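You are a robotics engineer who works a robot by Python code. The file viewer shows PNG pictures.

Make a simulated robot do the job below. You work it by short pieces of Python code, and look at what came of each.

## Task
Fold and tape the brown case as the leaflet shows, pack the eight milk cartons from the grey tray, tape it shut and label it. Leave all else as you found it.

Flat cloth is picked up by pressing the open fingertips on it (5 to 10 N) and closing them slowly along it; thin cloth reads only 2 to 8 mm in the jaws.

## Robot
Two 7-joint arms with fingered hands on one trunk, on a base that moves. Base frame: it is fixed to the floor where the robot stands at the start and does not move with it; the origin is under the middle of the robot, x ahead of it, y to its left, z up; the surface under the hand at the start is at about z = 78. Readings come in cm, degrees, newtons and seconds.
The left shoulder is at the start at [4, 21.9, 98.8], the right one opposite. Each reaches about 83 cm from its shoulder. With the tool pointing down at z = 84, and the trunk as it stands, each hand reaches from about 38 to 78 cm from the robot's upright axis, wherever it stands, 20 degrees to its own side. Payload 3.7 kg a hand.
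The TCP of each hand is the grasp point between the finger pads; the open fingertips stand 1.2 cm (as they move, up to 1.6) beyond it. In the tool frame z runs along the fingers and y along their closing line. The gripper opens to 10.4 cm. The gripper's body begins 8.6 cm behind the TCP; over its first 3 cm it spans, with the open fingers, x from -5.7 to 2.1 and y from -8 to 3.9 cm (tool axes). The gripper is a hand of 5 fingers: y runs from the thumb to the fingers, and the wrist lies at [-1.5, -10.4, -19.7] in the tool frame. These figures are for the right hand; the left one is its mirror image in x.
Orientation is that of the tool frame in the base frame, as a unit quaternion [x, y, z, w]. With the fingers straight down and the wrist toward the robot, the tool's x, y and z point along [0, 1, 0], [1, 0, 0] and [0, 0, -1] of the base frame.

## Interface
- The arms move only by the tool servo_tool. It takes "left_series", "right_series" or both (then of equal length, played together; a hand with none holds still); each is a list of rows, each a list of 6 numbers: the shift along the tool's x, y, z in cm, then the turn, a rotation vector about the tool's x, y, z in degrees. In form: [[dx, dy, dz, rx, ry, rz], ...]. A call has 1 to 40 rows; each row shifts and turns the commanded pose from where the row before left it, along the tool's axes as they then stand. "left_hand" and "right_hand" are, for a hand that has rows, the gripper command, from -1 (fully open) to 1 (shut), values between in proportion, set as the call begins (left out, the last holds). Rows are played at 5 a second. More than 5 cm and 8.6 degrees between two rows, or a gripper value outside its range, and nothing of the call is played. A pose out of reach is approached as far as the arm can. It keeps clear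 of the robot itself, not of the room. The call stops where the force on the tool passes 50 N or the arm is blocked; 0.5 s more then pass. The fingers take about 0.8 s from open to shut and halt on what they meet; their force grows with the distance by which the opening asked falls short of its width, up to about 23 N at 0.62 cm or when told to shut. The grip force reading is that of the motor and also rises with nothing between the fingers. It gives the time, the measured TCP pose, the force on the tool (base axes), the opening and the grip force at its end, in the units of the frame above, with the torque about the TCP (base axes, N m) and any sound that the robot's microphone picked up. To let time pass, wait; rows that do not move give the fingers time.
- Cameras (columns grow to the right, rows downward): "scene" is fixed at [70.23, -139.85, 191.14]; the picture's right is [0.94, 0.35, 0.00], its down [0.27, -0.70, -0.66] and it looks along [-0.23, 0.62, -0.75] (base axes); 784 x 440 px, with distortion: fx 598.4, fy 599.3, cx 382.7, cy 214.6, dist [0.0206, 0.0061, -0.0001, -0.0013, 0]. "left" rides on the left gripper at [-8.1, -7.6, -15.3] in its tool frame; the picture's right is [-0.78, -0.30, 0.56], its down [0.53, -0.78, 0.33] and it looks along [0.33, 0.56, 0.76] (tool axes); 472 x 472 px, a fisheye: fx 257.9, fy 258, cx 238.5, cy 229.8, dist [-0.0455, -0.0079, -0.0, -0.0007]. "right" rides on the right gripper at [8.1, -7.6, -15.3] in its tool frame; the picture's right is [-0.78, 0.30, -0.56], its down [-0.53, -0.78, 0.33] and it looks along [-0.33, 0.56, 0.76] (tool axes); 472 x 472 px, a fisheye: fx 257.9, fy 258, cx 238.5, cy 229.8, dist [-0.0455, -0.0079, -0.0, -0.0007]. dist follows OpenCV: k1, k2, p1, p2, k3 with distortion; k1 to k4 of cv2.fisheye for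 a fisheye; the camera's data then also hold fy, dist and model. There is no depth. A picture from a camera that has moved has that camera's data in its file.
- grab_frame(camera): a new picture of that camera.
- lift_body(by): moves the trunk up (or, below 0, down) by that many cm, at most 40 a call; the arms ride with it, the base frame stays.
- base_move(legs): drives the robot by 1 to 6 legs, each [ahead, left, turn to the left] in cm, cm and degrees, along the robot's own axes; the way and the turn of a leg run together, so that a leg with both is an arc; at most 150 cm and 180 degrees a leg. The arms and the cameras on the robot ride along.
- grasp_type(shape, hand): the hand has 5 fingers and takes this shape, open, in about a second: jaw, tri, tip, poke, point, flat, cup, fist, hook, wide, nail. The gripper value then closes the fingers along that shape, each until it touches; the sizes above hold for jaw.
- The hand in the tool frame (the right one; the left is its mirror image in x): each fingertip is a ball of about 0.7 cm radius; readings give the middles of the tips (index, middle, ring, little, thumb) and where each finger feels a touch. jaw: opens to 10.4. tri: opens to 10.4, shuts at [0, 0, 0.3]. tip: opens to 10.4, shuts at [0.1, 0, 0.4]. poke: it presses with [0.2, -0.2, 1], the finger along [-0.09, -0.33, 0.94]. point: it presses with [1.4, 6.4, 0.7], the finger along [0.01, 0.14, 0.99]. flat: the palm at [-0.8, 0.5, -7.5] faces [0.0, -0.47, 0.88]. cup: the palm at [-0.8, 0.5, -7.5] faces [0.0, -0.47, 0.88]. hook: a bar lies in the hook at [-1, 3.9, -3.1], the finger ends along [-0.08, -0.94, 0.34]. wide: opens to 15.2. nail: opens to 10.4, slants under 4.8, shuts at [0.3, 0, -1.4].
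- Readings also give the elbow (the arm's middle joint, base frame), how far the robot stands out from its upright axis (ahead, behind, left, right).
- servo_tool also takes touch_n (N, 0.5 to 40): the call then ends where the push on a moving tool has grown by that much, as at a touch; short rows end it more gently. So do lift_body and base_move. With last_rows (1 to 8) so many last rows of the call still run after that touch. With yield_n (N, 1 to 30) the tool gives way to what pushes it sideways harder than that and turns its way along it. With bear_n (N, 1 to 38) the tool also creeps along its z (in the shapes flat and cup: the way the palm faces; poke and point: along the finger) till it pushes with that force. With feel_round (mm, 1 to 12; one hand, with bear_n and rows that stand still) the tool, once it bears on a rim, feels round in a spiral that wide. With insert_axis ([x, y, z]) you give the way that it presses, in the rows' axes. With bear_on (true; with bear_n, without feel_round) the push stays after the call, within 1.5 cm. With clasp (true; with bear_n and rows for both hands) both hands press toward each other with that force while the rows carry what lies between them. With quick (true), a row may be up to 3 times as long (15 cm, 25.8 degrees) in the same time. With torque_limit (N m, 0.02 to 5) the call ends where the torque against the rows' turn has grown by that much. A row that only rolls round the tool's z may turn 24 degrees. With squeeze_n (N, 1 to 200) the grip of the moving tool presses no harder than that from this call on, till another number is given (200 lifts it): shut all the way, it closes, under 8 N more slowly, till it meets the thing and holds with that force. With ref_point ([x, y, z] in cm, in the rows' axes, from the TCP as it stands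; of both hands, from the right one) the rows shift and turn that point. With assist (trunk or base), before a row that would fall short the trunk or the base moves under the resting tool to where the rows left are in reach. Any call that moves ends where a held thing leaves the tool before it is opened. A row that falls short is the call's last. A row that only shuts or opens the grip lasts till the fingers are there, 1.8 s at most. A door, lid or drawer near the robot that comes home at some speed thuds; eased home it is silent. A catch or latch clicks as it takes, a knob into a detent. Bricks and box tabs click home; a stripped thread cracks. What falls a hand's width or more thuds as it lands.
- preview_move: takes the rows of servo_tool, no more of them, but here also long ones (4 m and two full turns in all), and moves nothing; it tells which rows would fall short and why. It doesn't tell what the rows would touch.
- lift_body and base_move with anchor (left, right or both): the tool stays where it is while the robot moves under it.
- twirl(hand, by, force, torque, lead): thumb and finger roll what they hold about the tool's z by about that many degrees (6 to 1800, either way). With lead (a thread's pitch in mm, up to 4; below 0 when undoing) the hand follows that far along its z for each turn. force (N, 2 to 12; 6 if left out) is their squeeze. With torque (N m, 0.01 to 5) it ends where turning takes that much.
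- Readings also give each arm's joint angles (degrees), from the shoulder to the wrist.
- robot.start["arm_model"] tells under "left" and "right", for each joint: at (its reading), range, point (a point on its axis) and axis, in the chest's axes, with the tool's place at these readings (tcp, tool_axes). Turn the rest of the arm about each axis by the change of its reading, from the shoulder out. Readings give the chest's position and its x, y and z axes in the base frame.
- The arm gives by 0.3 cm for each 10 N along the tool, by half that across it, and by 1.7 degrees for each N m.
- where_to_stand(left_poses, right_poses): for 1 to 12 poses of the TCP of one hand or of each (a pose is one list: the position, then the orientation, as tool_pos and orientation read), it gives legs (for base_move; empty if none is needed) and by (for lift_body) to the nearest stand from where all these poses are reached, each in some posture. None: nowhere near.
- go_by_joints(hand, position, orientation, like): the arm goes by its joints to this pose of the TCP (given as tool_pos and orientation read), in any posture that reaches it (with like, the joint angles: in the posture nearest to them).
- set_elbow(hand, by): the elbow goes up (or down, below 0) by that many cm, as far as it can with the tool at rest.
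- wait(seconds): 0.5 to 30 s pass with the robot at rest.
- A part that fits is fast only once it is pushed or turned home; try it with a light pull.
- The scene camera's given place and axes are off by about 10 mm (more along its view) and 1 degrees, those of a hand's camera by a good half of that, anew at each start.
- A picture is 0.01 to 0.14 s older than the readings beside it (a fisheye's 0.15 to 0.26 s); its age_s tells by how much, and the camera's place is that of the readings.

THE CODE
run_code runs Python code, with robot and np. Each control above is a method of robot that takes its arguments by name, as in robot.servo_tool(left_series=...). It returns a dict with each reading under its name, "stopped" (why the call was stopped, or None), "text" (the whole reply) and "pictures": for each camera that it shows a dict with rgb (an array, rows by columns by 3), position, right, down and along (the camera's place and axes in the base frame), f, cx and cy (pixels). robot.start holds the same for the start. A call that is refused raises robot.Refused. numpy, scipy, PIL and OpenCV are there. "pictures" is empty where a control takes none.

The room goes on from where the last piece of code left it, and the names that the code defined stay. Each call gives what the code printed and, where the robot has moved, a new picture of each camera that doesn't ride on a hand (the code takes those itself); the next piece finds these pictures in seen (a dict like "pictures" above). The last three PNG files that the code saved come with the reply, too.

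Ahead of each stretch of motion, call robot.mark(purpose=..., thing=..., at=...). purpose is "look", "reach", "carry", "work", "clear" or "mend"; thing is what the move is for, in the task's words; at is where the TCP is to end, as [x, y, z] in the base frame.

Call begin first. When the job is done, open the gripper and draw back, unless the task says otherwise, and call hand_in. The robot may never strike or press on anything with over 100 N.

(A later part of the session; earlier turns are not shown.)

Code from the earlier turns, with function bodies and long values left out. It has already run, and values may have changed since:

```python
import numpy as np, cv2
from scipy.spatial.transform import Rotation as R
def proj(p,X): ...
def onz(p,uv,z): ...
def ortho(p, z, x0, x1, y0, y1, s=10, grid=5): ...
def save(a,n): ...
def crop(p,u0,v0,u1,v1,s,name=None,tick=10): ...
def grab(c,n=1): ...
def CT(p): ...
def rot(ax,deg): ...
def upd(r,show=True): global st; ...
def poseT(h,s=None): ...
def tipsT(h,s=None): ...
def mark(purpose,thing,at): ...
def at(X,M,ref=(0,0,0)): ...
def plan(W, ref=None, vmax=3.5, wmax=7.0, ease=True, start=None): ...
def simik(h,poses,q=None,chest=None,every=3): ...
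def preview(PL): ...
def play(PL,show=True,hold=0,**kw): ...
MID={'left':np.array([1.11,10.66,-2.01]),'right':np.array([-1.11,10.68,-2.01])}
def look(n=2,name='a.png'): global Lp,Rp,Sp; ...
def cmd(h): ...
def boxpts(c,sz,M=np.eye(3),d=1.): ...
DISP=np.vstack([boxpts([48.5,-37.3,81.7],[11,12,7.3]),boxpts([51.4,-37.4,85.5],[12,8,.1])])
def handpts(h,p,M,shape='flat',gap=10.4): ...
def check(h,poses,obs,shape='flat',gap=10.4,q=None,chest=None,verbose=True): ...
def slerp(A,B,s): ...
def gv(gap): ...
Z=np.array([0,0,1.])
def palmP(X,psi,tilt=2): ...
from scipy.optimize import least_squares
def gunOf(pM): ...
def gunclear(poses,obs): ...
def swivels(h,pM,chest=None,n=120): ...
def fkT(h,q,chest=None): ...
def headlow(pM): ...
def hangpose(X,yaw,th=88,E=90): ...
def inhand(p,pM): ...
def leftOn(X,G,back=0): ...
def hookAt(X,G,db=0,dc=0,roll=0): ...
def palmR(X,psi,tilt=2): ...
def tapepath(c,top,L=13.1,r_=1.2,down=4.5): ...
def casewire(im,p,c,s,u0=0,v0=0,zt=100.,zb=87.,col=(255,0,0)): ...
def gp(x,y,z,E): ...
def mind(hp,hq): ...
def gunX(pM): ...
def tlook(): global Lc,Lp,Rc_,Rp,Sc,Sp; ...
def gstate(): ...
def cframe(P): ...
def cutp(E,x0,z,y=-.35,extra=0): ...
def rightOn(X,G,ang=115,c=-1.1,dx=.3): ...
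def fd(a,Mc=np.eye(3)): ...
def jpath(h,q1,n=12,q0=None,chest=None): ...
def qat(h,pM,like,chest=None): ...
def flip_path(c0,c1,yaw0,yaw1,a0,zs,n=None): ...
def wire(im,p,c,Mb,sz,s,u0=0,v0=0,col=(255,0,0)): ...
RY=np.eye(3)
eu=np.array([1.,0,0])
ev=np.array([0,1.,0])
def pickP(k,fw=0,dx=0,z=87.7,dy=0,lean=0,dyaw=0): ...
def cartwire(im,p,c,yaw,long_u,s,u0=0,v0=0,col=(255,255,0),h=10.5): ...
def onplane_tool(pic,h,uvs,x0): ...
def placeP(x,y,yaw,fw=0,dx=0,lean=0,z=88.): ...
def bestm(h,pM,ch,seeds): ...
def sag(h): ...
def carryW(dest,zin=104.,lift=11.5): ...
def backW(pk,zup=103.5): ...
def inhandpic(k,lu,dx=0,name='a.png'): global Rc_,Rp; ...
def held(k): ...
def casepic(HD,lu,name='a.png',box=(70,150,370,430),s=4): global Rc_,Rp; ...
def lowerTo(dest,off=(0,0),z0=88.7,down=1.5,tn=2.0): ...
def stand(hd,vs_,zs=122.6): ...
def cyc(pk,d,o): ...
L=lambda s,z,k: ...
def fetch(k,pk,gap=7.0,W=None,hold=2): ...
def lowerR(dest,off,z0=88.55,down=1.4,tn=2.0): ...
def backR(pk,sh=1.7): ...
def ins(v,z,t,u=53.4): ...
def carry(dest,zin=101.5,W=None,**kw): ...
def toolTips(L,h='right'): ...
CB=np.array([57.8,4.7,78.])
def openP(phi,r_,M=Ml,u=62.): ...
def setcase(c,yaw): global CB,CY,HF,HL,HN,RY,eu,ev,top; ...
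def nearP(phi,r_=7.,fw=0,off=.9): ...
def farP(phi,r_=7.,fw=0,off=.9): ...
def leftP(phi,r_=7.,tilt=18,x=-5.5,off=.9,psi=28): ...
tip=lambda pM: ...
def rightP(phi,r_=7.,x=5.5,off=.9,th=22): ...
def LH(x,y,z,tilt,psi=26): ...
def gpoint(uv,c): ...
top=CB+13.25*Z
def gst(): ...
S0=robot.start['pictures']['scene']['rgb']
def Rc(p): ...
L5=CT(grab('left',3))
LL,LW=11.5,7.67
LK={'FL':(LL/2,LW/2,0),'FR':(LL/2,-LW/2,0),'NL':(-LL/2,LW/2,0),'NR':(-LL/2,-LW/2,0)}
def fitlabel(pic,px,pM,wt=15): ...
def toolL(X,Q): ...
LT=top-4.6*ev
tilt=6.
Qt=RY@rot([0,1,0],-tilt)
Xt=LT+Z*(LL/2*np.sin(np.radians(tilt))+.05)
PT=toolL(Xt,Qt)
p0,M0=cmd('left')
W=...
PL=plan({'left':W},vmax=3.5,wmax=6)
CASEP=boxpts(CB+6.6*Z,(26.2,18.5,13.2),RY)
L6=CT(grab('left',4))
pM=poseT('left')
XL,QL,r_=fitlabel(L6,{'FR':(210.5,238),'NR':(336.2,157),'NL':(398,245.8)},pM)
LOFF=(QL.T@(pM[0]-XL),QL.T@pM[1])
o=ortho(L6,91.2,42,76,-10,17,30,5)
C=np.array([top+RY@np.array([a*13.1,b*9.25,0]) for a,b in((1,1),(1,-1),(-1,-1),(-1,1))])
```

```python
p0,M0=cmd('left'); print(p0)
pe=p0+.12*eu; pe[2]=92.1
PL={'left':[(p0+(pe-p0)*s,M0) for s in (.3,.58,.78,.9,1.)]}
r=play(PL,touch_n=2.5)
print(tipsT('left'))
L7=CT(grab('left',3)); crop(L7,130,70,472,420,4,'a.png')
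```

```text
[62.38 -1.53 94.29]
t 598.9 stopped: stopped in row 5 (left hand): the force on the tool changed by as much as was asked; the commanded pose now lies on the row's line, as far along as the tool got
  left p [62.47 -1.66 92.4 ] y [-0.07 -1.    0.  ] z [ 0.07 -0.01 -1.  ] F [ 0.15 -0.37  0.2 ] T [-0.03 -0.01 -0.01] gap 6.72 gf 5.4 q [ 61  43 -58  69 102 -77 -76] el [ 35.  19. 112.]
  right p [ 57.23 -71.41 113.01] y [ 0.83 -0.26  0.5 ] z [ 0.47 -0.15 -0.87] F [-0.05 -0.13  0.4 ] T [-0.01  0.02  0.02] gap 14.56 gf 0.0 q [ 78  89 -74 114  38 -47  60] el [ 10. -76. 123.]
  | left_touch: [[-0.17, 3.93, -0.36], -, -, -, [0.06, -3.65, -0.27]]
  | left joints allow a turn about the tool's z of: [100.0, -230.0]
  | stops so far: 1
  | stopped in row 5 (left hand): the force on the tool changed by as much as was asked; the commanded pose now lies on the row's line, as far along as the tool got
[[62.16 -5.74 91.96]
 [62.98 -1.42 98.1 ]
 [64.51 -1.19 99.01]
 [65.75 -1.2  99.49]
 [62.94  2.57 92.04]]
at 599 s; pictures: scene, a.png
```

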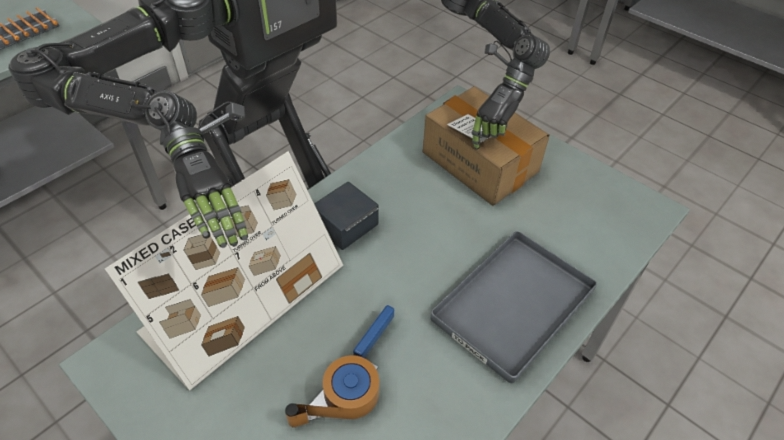

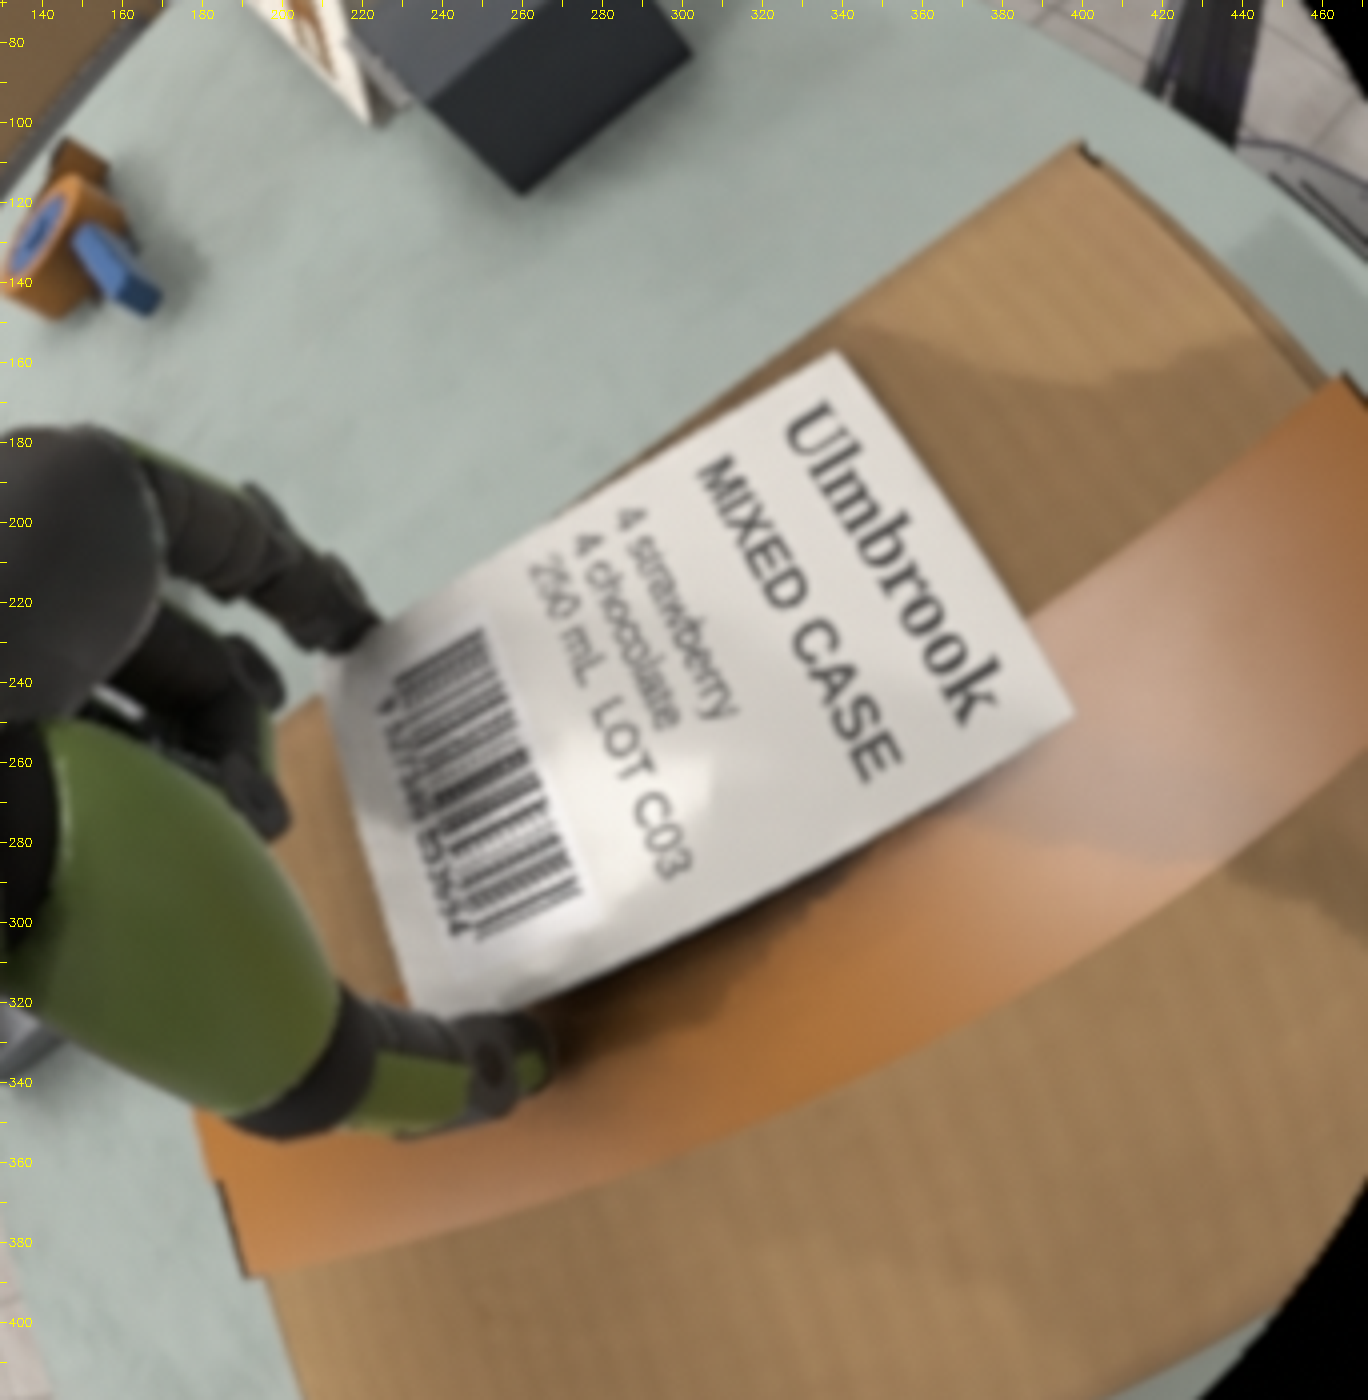

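```python
p0,M0=cmd('left')
PRS=LH(.6,-6.6,91.9,8,60)
Pup=(p0+np.array([-2,1.5,6.]),slerp(M0,PRS[1],.2))
PL=plan({'left':[(p0+Z*2.5,M0),Pup]},vmax=2.5,wmax=7)
PL['left']=[(p0+Z*.1,M0)]*3+PL['left']
mark('clear','label',Pup[0])
r=play(PL,left_hand=gv(9.8))
L8=CT(grab('left',3)); crop(L8,130,70,472,440,4,'a.png')
o=ortho(L8,91.25,42,76,-10,17,30,5)
C=np.array([top+RY@np.array([a*13.1,b*9.25,0]) for a,b in((1,1),(1,-1),(-1,-1),(-1,1))]); cv2.polylines(o,[np.c_[(17-C[:,1])*30,(76-C[:,0])*30].astype(np.int32)],True,(0,255,0),1)
save(o,'b.png')
```

```text
t 601.0 stopped: None
  left p [60.42 -0.16 98.36] y [ 0.12 -0.99  0.08] z [ 0.1  -0.07 -0.99] F [0.15 0.93 0.  ] T [-0.01 -0.03  0.02] gap 9.2 gf 0.1 q [ 59  54 -53  84 104 -72 -60] el [ 32.  23. 114.]
  right p [ 57.26 -71.4  113.01] y [ 0.83 -0.26  0.5 ] z [ 0.47 -0.15 -0.87] F [ 0.09 -0.72  0.2 ] T [-0.01  0.02 -0.01] gap 14.56 gf 0.1 q [ 78  88 -74 114  38 -47  60] el [ 11. -76. 123.]
  | left joints allow a turn about the tool's z of: [120.0, -200.0]
  | stops so far: 1
at 601 s; pictures: scene, a.png, b.png
```

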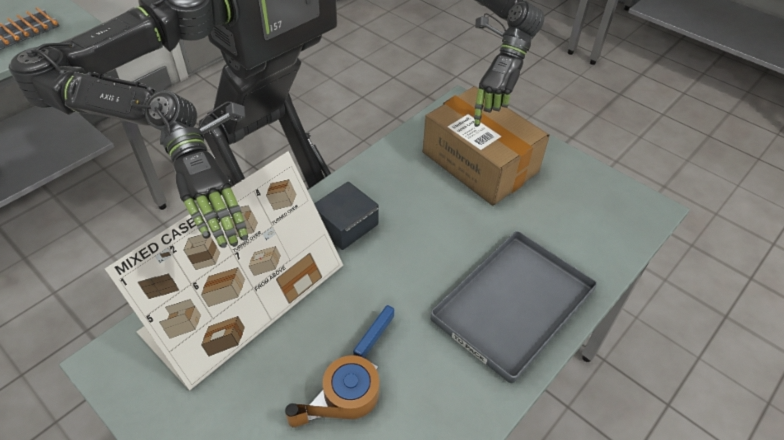

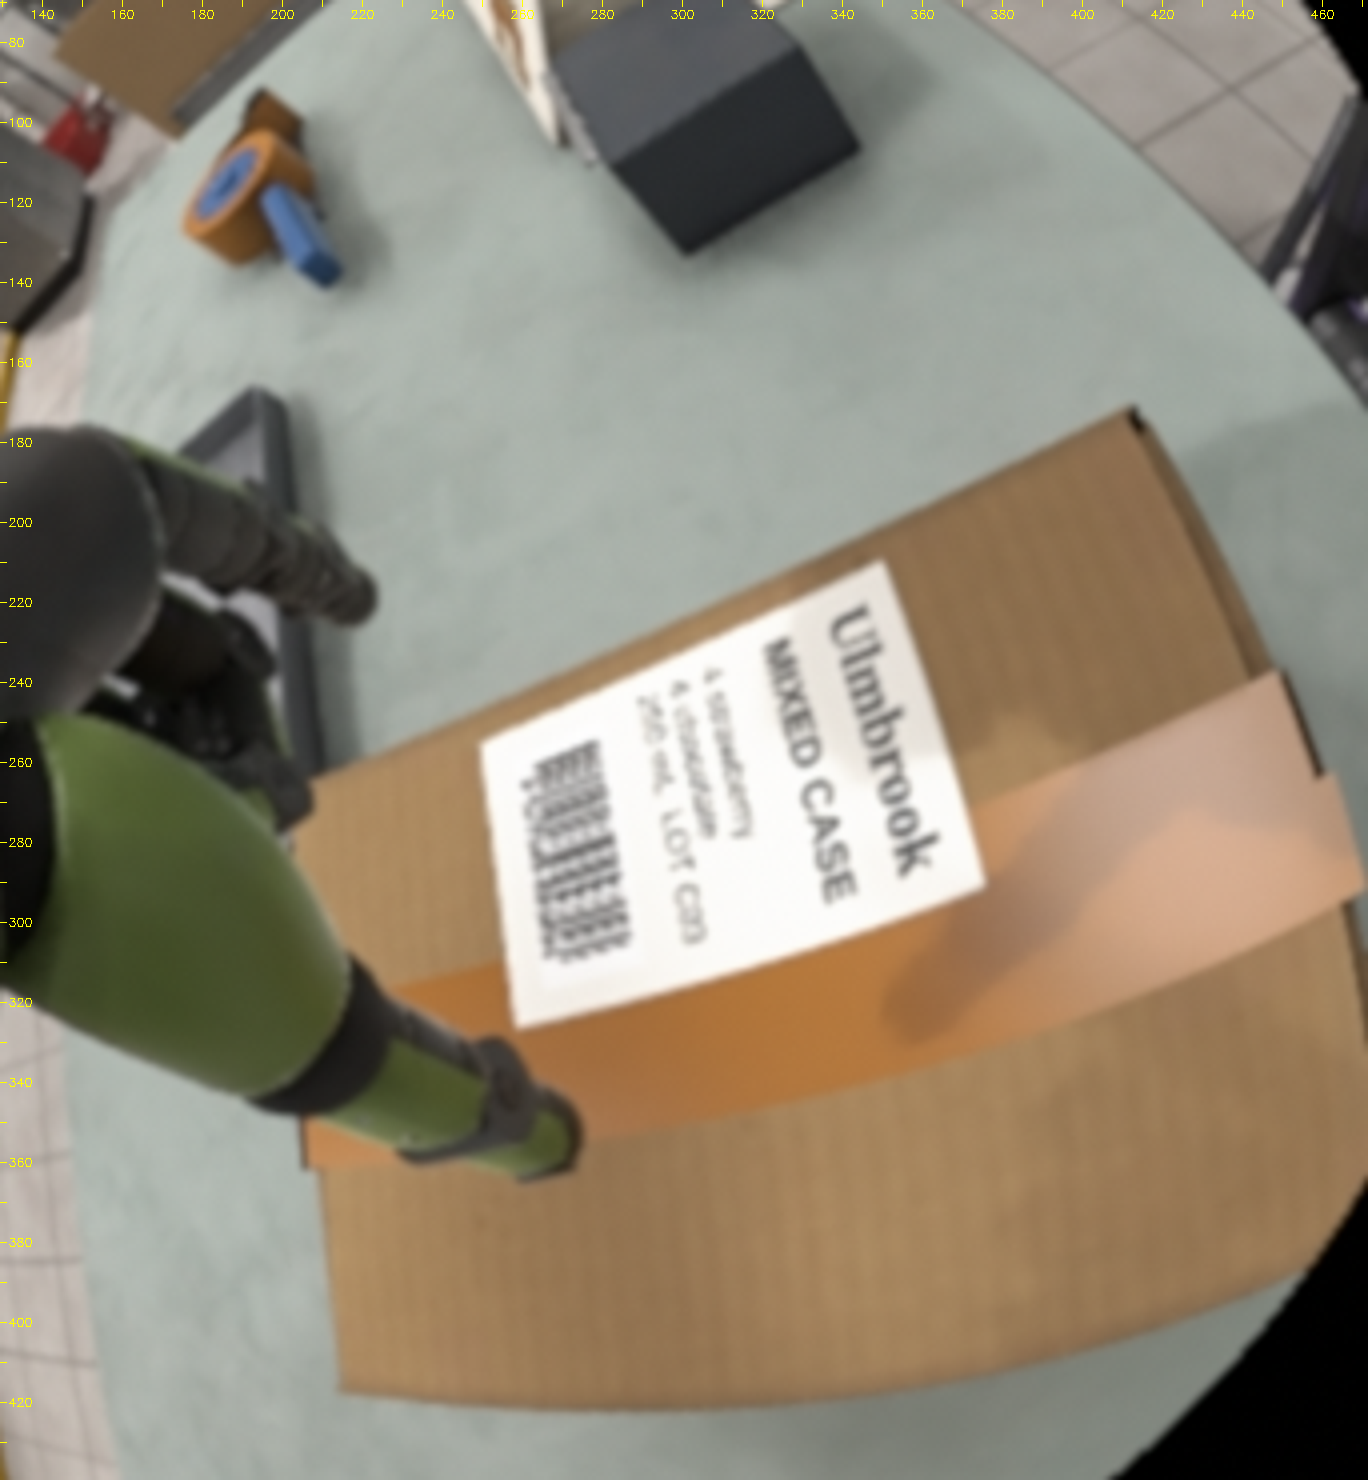

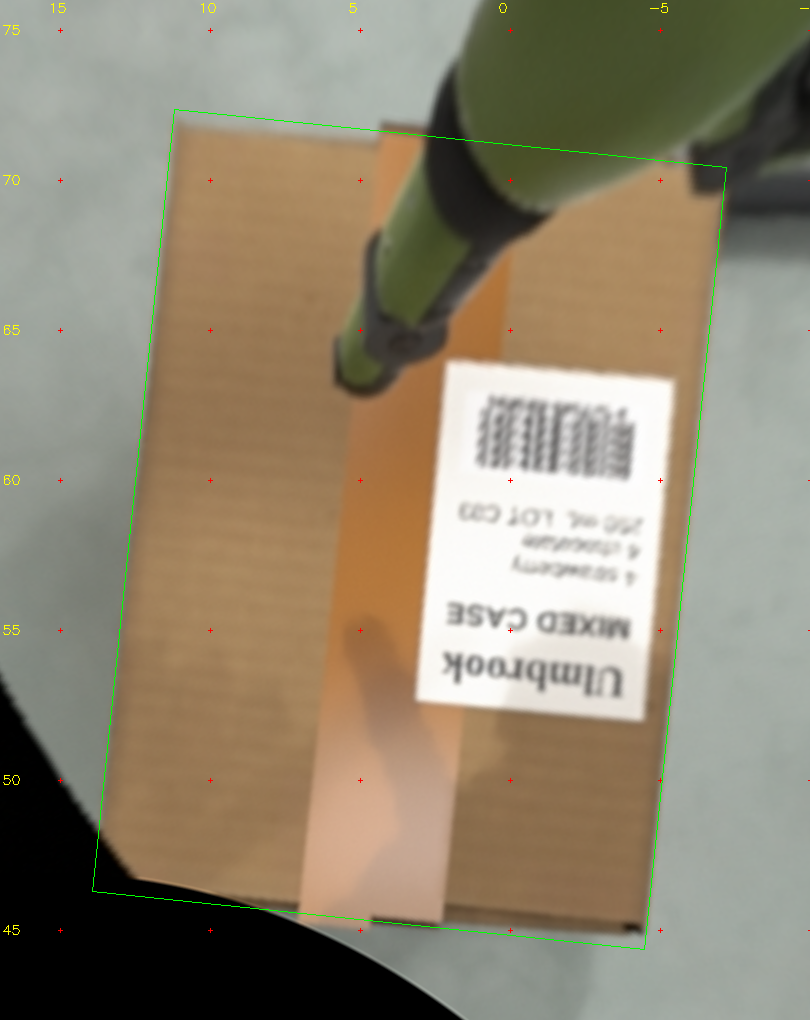

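```python
p0,M0=cmd('left')
PH=LH(.6,-6.6,93.0,10,58)
def mixp(A,B,s,dz):
    M=slerp(A[1],B[1],s); Xa=A[0]+A[1]@MID['left']; Xb=B[0]+B[1]@MID['left']; return at(Xa+(Xb-Xa)*s+Z*dz,M,MID['left'])
W=[mixp((p0,M0),PH,.5,.5),mixp((p0,M0),PH,.9,1.2),PH]
PL=plan({'left':W},ref={'left':MID['left']},vmax=3.5,wmax=8)
print(len(PL['left']))
q=check('left',PL['left'],{'case':CASEP},'flat')
simik('left',PL['left'])
check('left',[LH(x,-6.6,91.9,10,58) for x in (.6,5,0,-3.9)],{'case':CASEP},'flat',q=q)
H,rr=handpts('left',*LH(5,-6.6,91.9,10,58)); print(np.c_[(H-top)@RY,H[:,2]-rr-91.2].round(1)[[5,11,17,23,24,25,26,27,28,29,-6,-5,-4,-3,-2,-1]])
preview(PL)
```

```text
8
left n 8 ik err 0.0 margin 26 q [ 13  77 -47 118  40 -14  24] el [ 18.  30. 115.] {'hand-case': (0.9, 7)}
left 0 [ 56  57 -53  88 103 -67 -58] err 0.0 el [ 30.  24. 113.] wr [ 57.  12. 116.]
left 3 [ 38  72 -52 107  99 -38 -40] err 0.0 el [ 22.  29. 115.] wr [ 47.  14. 110.]
left 6 [ 20  79 -52 118  50 -14  16] err 0.0 el [ 18.  30. 116.] wr [ 39.  13. 104.]
left 7 [ 13  77 -47 118  40 -14  24] err 0.0 el [ 18.  30. 115.] wr [ 38.  13. 103.]
left n 4 ik err 0.0 margin 21 q [-11  80 -29 123  16 -11  45] el [ 15.  31. 116.] {'hand-case': (-0.2, 2)}
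[[  2.8  -7.8   0.3  -0.3]
 [  5.   -6.6   0.6  -0. ]
 [  5.3  -4.2   0.6  -0. ]
 [  4.2  -1.    0.7   0.1]
 [ -9.9  -1.    4.4   2.7]
 [ -8.4  -2.4   3.8   2.4]
 [ -7.   -3.8   3.2   2. ]
 [ -5.5  -5.2   2.7   1.6]
 [ -4.   -6.6   2.1   1.2]
 [ -2.6  -8.    1.5   0.9]
 [-10.8   3.8   6.4   2.8]
 [-13.6   5.5   8.6   4.6]
 [-16.4   7.3  10.8   6.5]
 [-14.3   1.8   7.4   6.6]
 [-16.4  -0.5   7.6   6.2]
 [-18.5  -2.8   7.9   5.8]]
every row is in reach
left fingertips at the last pose, as now bent (base frame): [[49.5, -22.5, 89.2], [46.8, -15.8, 92.2], [47.9, -14.5, 92.8], [48.6, -13.6, 93.4], [44.2, -13.1, 85.8]]
at 601 s; pictures: scene
```

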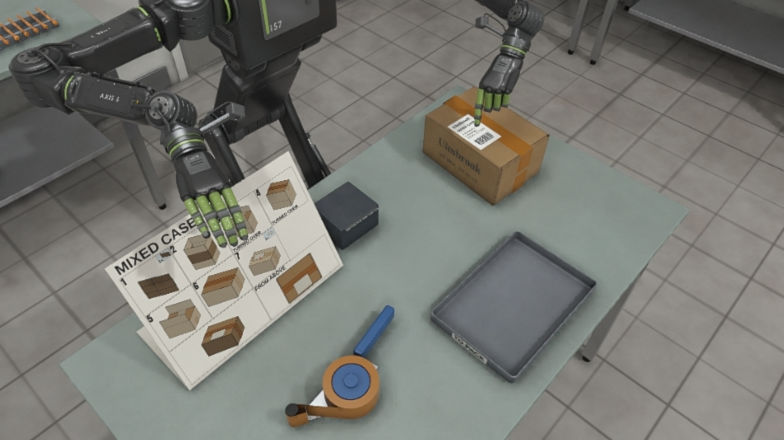

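```python
PSI=54; TI=10; YL=-6.5
mark('reach','label',LH(.6,YL,91.9,TI,PSI)[0])
r=upd(robot.grasp_type(shape='flat',hand='left'),False)
p0,M0=cmd('left')
PH=LH(.6,YL,93.0,TI,PSI)
W=[mixp((p0,M0),PH,.5,.5),mixp((p0,M0),PH,.9,1.2),PH]
PL=plan({'left':W},ref={'left':MID['left']},vmax=3.5,wmax=8)
r=play(PL,show=False)
print(r['stopped'],((tipsT('left')-top)@RY).round(2))
if not r['stopped']:
    r=play({'left':[LH(.6,YL,z,TI,PSI) for z in(92.6,92.25,92.,91.8,91.6,91.4)]},touch_n=5)
    print(((tipsT('left')-top)@RY).round(2))
look(1)
```

```text
None [[-1.86 -7.6   1.61]
 [ 0.44 -6.31  1.49]
 [ 0.91 -4.19  1.72]
 [ 0.23 -0.79  2.12]
 [-7.21 -7.42  2.57]]
t 605.6 stopped: None
  left p [50.61  2.32 86.31] y [ 0.7  -0.64  0.32] z [ 0.24 -0.22 -0.95] F [-0.57 -0.45  3.6 ] T [-0.22 -0.35 -0.02] gap 0.0 gf 0.0 q [ 22  77 -57 112  72  -8 -10] el [ 19.  30. 115.]
  right p [ 57.2  -71.33 112.99] y [ 0.83 -0.26  0.5 ] z [ 0.48 -0.15 -0.87] F [-0.21 -0.52 -0.4 ] T [ 0.   -0.01  0.01] gap 14.56 gf 0.0 q [ 78  88 -74 114  38 -47  60] el [ 10. -76. 123.]
  | left_touch: [[-1.19, 9.51, -2.07], [1.01, 10.58, -1.64], [3.15, 9.61, -1.85], -, -]
  | left joints allow a turn about the tool's z of: [0.0, 0.0]
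  | stops so far: 1
[[-1.63 -7.71  0.53]
 [ 0.69 -6.65  0.39]
 [ 1.16 -4.33  0.5 ]
 [ 0.46 -0.86  0.83]
 [-6.88 -7.29  1.19]]
at 606 s; pictures: scene, a.png
```

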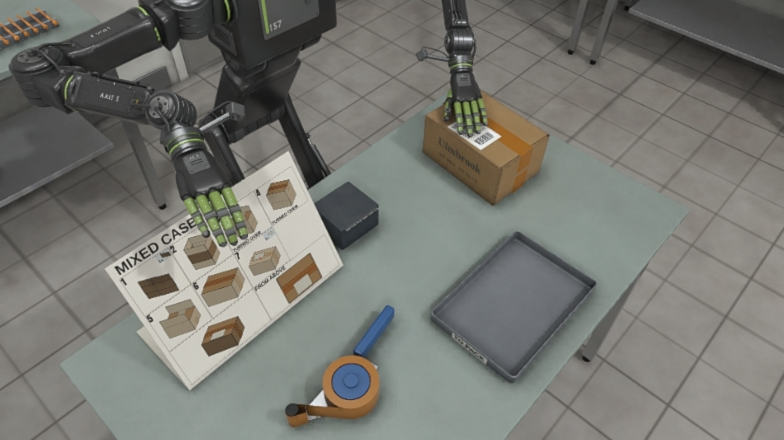

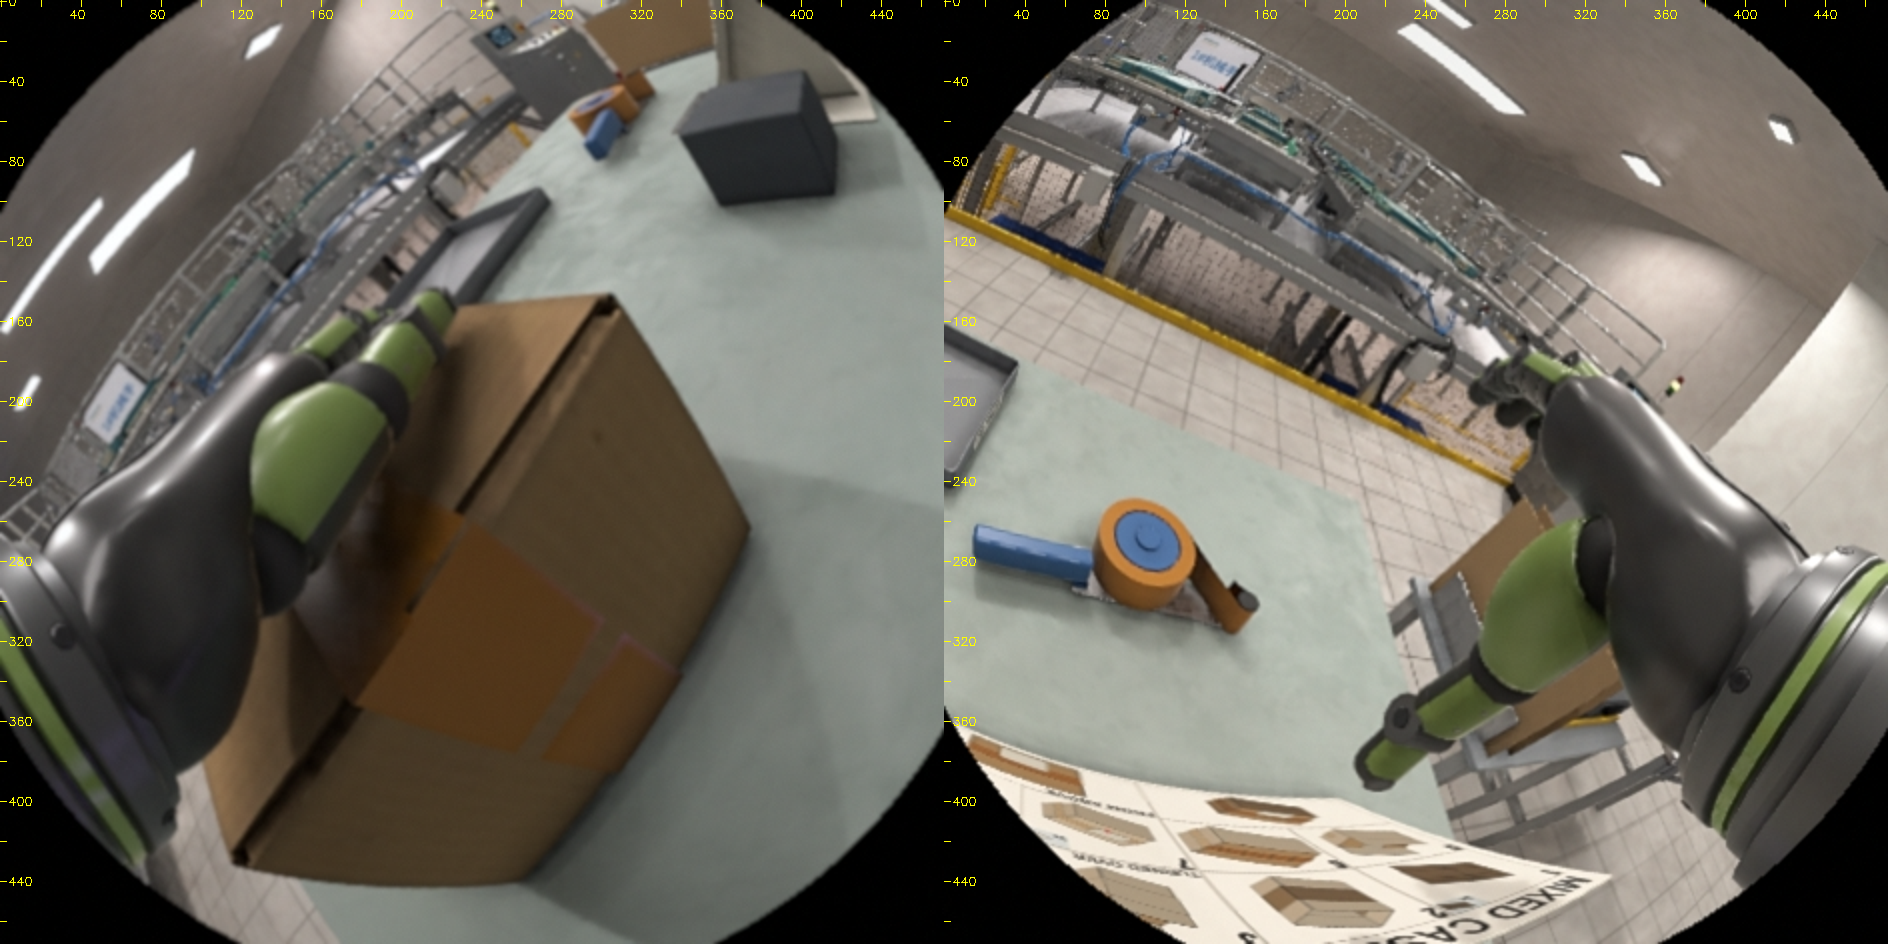

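```python
mark('work','label',poseT('left')[0])
r=upd(robot.servo_tool(left_series=[[0.]*6]*7,bear_n=14))
print(((tipsT('left')-top)@RY).round(2)); print(cmd('left')[0])
Sp=grab('scene',3); crop(Sp,410,70,560,210,8,'a.png')
```

```text
t 607.5 stopped: None
  left p [50.6   2.18 85.96] y [ 0.69 -0.63  0.35] z [ 0.27 -0.23 -0.94] F [ 1.64 -0.29 13.3 ] T [-0.69 -0.85  0.  ] gap 0.0 gf 0.0 q [ 21  77 -58 112  74  -5 -12] el [ 19.  30. 115.]
  right p [ 57.1  -71.38 112.99] y [ 0.83 -0.26  0.5 ] z [ 0.48 -0.15 -0.87] F [-0.45  0.57 -0.4 ] T [-0.03 -0.    0.02] gap 14.56 gf 0.0 q [ 78  88 -74 114  38 -47  60] el [ 10. -76. 123.]
  | left_mean force: [0.1, -0.25, 9.82]
  | left_touch: [[-1.24, 9.59, -2.04], [1.11, 10.59, -1.7], [3.3, 9.71, -1.99], -, -]
  | right_mean force: [0.02, -0.18, -0.15]
  | left joints allow a turn about the tool's z of: [0.0, 0.0]
  | stops so far: 1
[[-1.68 -7.85  0.46]
 [ 0.57 -6.58  0.32]
 [ 1.1  -4.24  0.55]
 [ 0.29 -0.9   0.7 ]
 [-7.05 -7.34  0.93]]
[50.3   2.51 84.95]
at 608 s; pictures: scene, a.png
```

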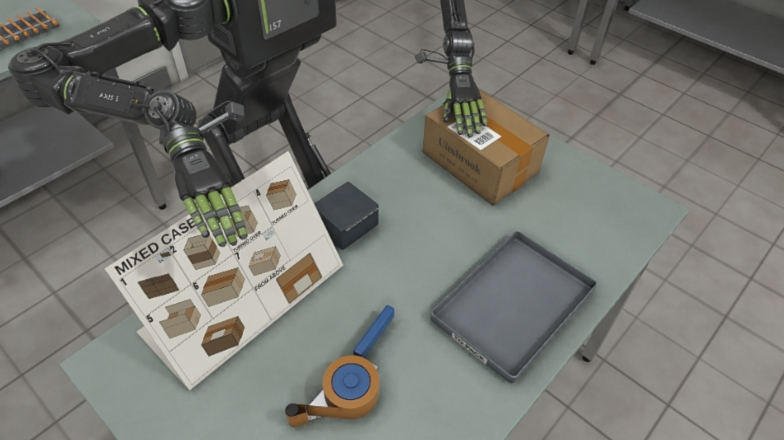

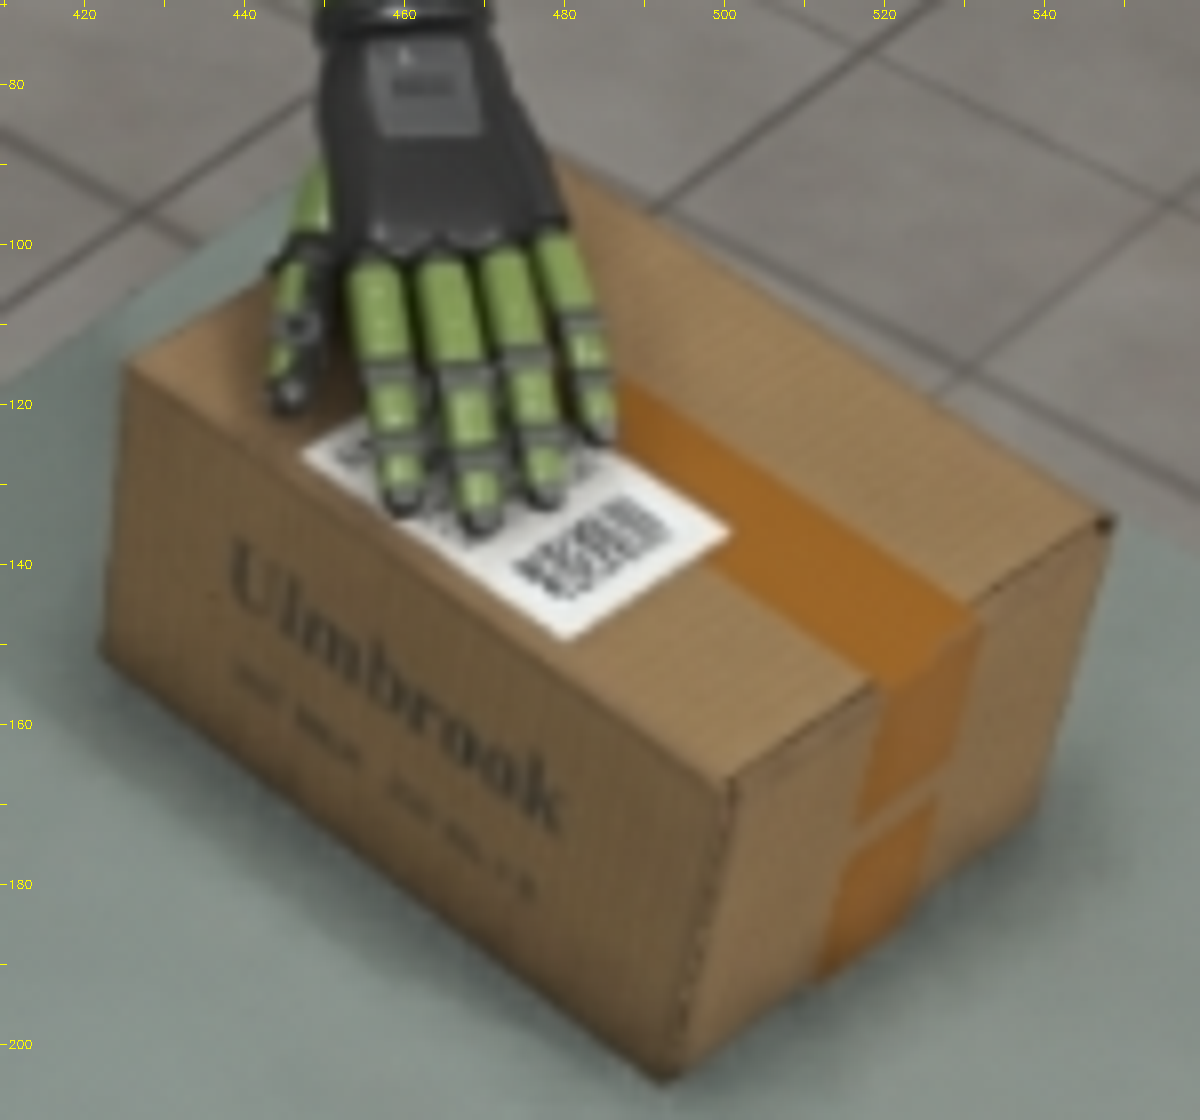

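```python
SpA=Sp
p0,M0=cmd('left')
pa=p0+np.array([.15,-.1,.85])
PL={'left':[(pa,M0)]+[(pa+eu*d,M0) for d in(.3,1.,1.8,2.6,3.3,3.9,4.1)]}
mark('work','label',poseT('left')[0]+eu*4.1)
r=play(PL,bear_n=5)
print(((tipsT('left')-top)@RY).round(2)); print(cmd('left')[0])
Sp=grab('scene',3); save(np.hstack([crop(SpA,410,70,560,210,6),crop(Sp,410,70,560,210,6)]),'a.png')
```

```text
t 609.6 stopped: None
  left p [54.46  1.82 86.5 ] y [ 0.7  -0.63  0.33] z [ 0.25 -0.22 -0.94] F [-3.5  0.6  6.1] T [-0.35 -0.6  -0.13] gap 0.0 gf 0.0 q [ 28  72 -58 106  83 -13 -21] el [ 21.  29. 113.]
  right p [ 57.11 -71.35 113.  ] y [ 0.83 -0.26  0.5 ] z [ 0.48 -0.15 -0.87] F [-0.07 -0.35  0.4 ] T [0.02 0.03 0.01] gap 14.56 gf 0.1 q [ 78  88 -74 114  38 -47  60] el [ 10. -76. 123.]
  | left_touch: [[-1.17, 9.4, -1.82], [1.09, 10.42, -1.46], -, -, -]
  | left joints allow a turn about the tool's z of: [0.0, 0.0]
  | stops so far: 1
[[ 2.31 -7.78  0.58]
 [ 4.42 -6.6   0.41]
 [ 5.   -4.25  0.77]
 [ 4.28 -0.92  1.09]
 [-3.04 -7.37  1.4 ]]
[54.55  1.97 86.05]
at 610 s; pictures: scene, a.png
```

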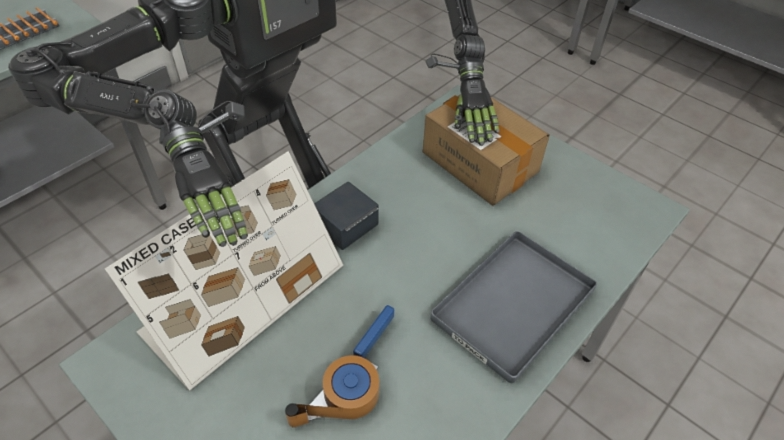

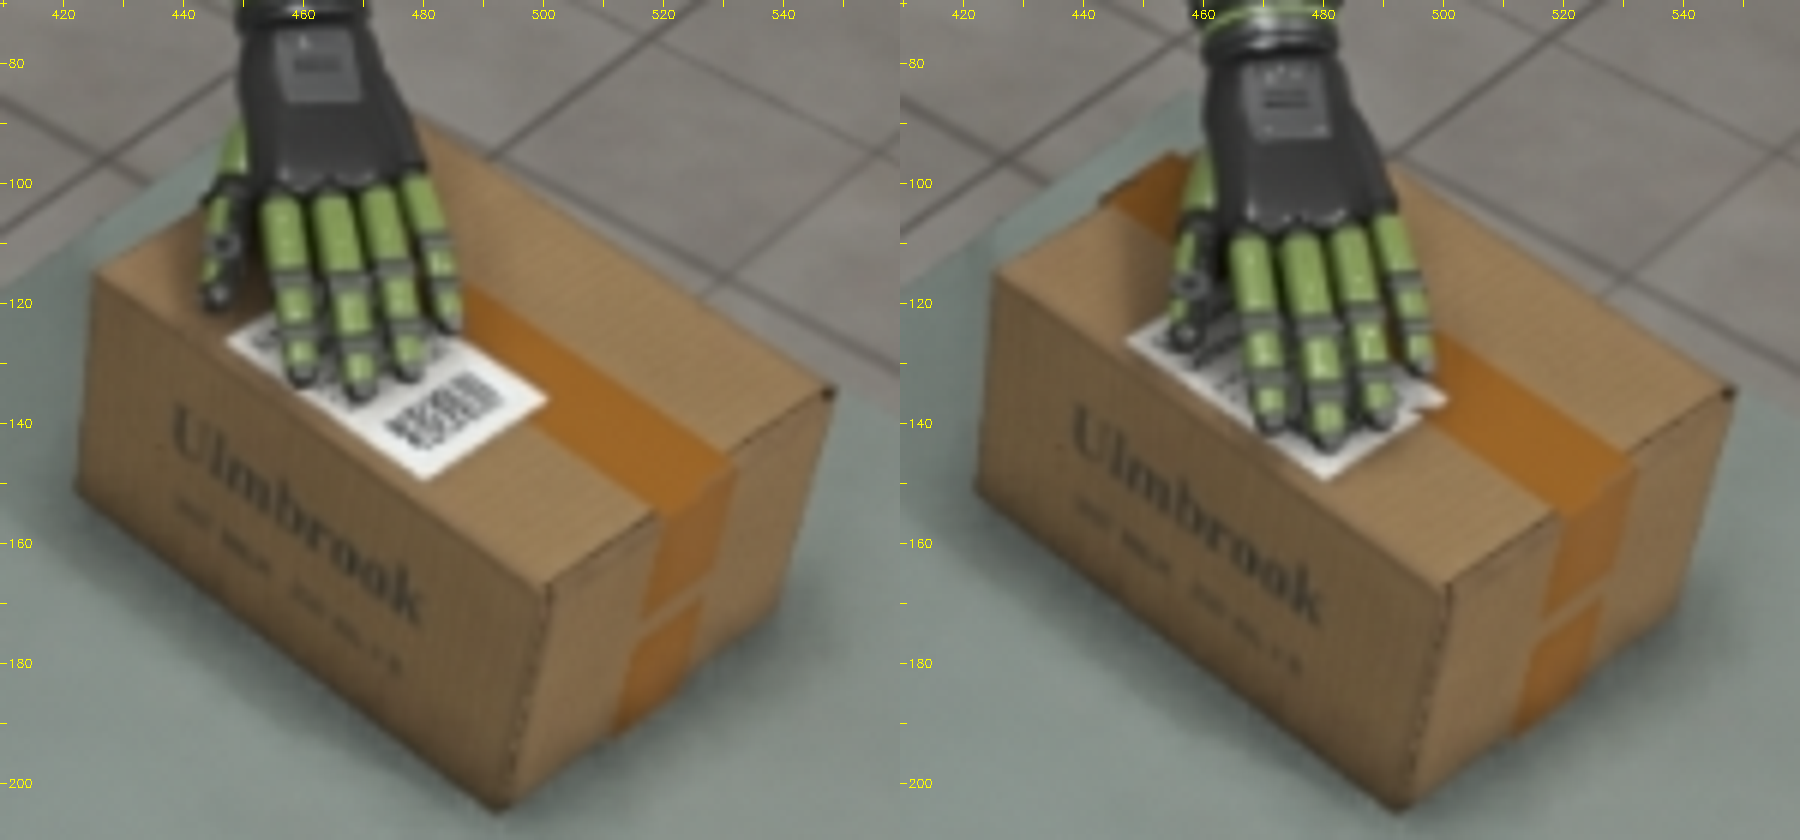

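```python
p0,M0=cmd('left')
Xm=p0+M0@MID['left']
f_=np.sin(np.radians(PSI))*eu-np.cos(np.radians(PSI))*ev; s_=np.cross(Z,f_)
Q_=rot(s_,-1.5)@rot(f_,-4.5)
print('side dz',(Q_@s_)[2],'fwd dz',(Q_@f_)[2])
M1=Q_@M0
ds=[0,0,-.3,-1.,-1.9,-2.8,-3.7,-4.6,-5.5,-6.4,-7.3,-8.2,-8.9,-9.2,-9.2]
PL={'left':[at(Xm+eu*d-ev*.15-Z*min(i+1,2)*.15,slerp(M0,M1,min(1,(i+1)/2)),MID['left']) for i,d in enumerate(ds)]}
check('left',PL['left'],{'case':CASEP},'flat')
mark('work','label',PL['left'][-1][0])
r=play(PL,bear_n=10)
print(((tipsT('left')-top)@RY).round(2))
Sp=grab('scene',3); save(np.hstack([crop(SpA,410,70,560,210,6),crop(Sp,410,70,560,210,6)]),'a.png')
```

```text
side dz -0.07843220975529865 fwd dz 0.02617694830787314
left n 15 ik err 0.0 margin 27 q [  1  82 -44 117 112  -2 -48] el [ 16.  31. 117.] {'hand-case': (-0.6, 5)}
t 613.1 stopped: None
  left p [45.74  2.09 86.27] y [ 0.71 -0.61  0.36] z [ 0.22 -0.29 -0.93] F [ 3.27 -0.04  8.6 ] T [-0.35 -0.51  0.15] gap 9.63 gf 0.1 q [ -4  81 -38 118 116  -2 -53] el [ 15.  31. 117.]
  right p [ 57.15 -71.38 112.94] y [ 0.83 -0.26  0.5 ] z [ 0.47 -0.15 -0.87] F [ 0.34 -0.29 -0.8 ] T [-0.01 -0.04 -0.01] gap 14.56 gf 0.0 q [ 78  88 -74 114  38 -47  60] el [ 10. -76. 123.]
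  | left_touch: [-, [1.18, 10.48, -1.54], [3.28, 9.58, -2.0], -, -]
  | left joints allow a turn about the tool's z of: [190.0, 0.0]
  | stops so far: 1
[[ -6.37  -7.98   0.76]
 [ -4.09  -6.75   0.51]
 [ -3.62  -4.51   0.41]
 [ -4.26  -1.21   0.59]
 [-11.59  -7.52   1.54]]
at 613 s; pictures: scene, a.png
```

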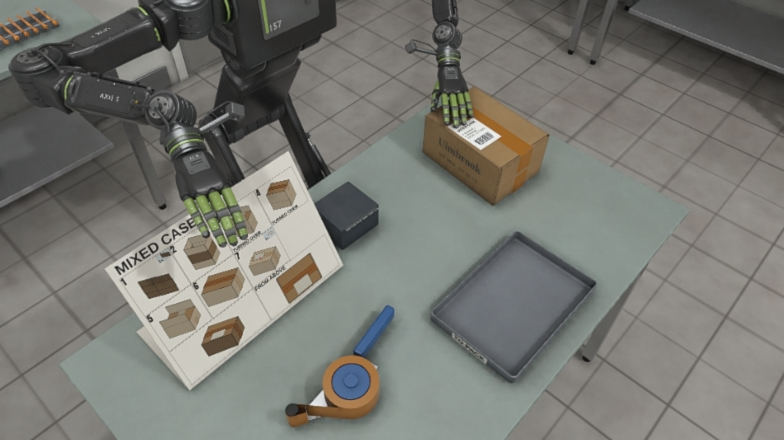

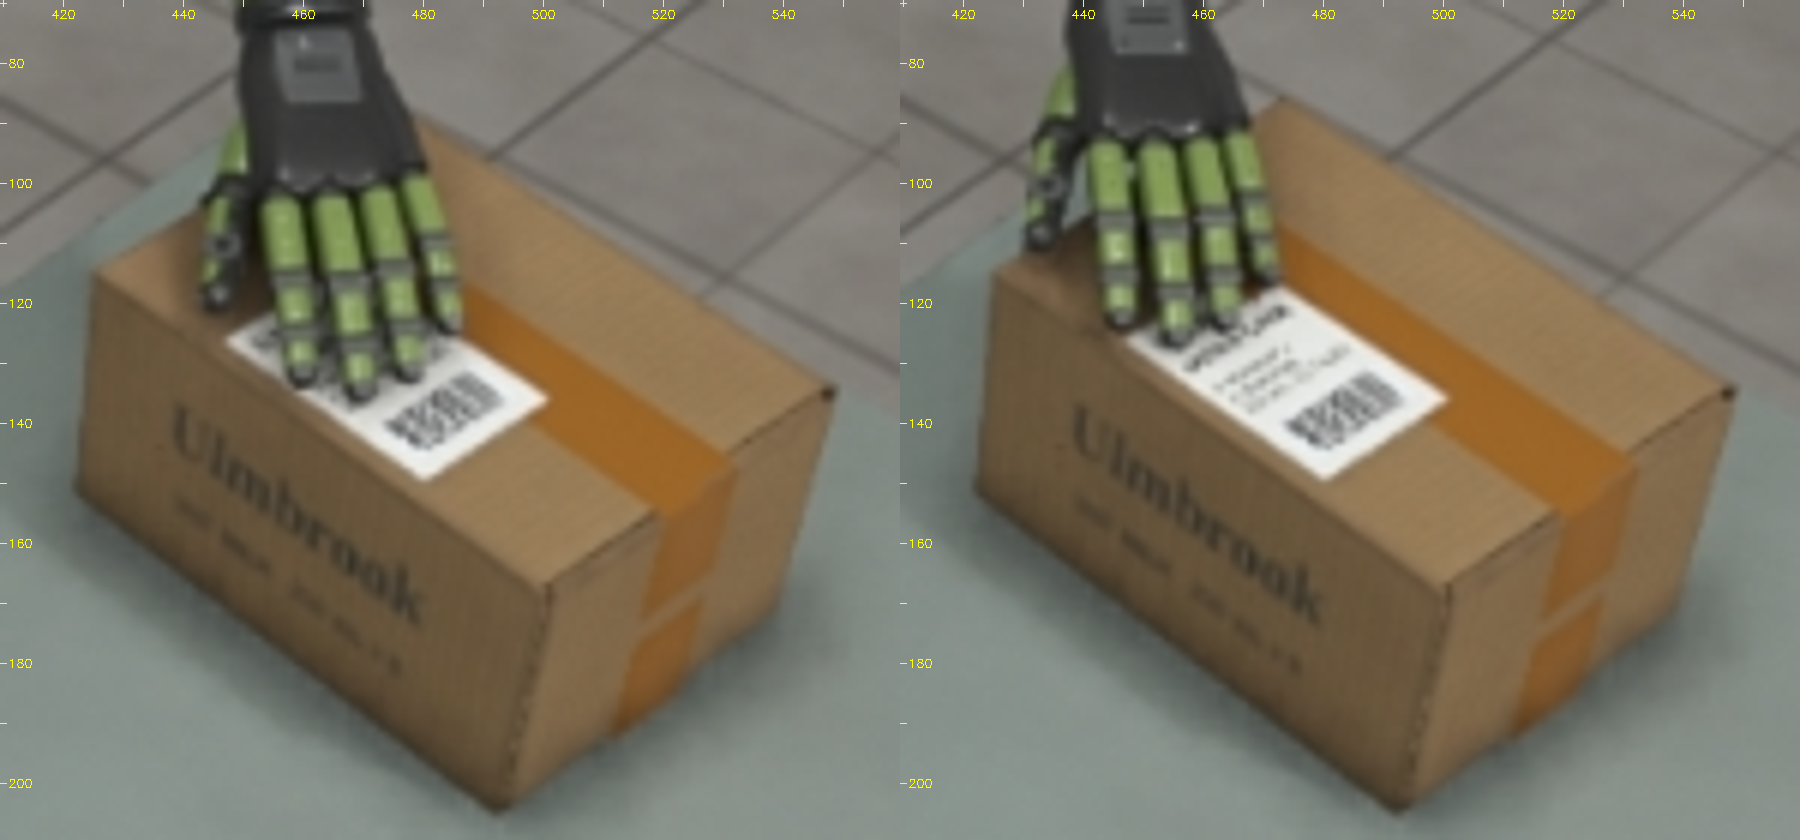

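```python
p0,M0=cmd('left')
PE=LH(-10,9,109,32,45)
W=[(p0+Z*3.5,M0),mixp((p0,M0),PE,.55,3),PE]
PL=plan({'left':W},ref={'left':MID['left']},vmax=4,wmax=7)
check('left',PL['left'],{'case':CASEP},'flat'); simik('left',PL['left']); preview(PL)
mark('clear','label',PE[0])
r=play(PL,left_hand=-1)
look(3)
Sp=grab('scene',4); save(np.hstack([crop(Sp,410,70,560,210,7),cv2.resize(ortho(CT(Sp),91.2,42,76,-10,17,30,0),(778,980))]),'b.png')
save(np.vstack([cv2.resize(S0,None,fx=1.6,fy=1.6),cv2.resize(Sp['rgb'],None,fx=1.6,fy=1.6)]),'c.png')
```

```text
left n 10 ik err 0.0 margin 18 q [ 38 115 -46 110 134 -58 -57] el [  8.  30. 133.] {'hand-case': (0.6, 0)}
left 0 [ 12  86 -54 120 112   0 -46] err 0.0 el [ 17.  31. 119.] wr [ 35.  15. 102.]
left 3 [ 31 102 -61 125 128 -15 -51] err 0.0 el [ 13.  31. 127.] wr [ 35.  19. 113.]
left 6 [ 38 112 -54 119 134 -40 -55] err 0.0 el [  9.  30. 132.] wr [ 36.  25. 122.]
left 9 [ 38 115 -46 110 134 -58 -57] err 0.0 el [  8.  30. 133.] wr [ 37.  29. 128.]
every row is in reach
left fingertips at the last pose, as now bent (base frame): [[48.2, -6.4, 109.5], [50.7, -6.7, 109.0], [52.5, -5.4, 109.5], [54.1, -2.7, 110.8], [44.4, -3.5, 112.0]]
t 616.3 stopped: None
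  left p [ 41.84  20.86 107.67] y [ 0.63 -0.78 -0.07] z [-0.05  0.05 -1.  ] F [ 0.51 -0.44  0.7 ] T [-0.    0.01 -0.01] gap 9.63 gf 0.1 q [ 29 118 -42 109 140 -54 -62] el [  9.  28. 136.]
  right p [ 57.2  -71.23 113.05] y [ 0.83 -0.26  0.5 ] z [ 0.48 -0.15 -0.87] F [ 0.39 -0.16  0.2 ] T [ 0.03 -0.02  0.  ] gap 14.56 gf 0.0 q [ 77  88 -74 114  38 -47  60] el [ 11. -76. 123.]
  | left joints allow a turn about the tool's z of: [60.0, -50.0]
  | stops so far: 1
at 616 s; pictures: scene, a.png, b.png, c.png
```

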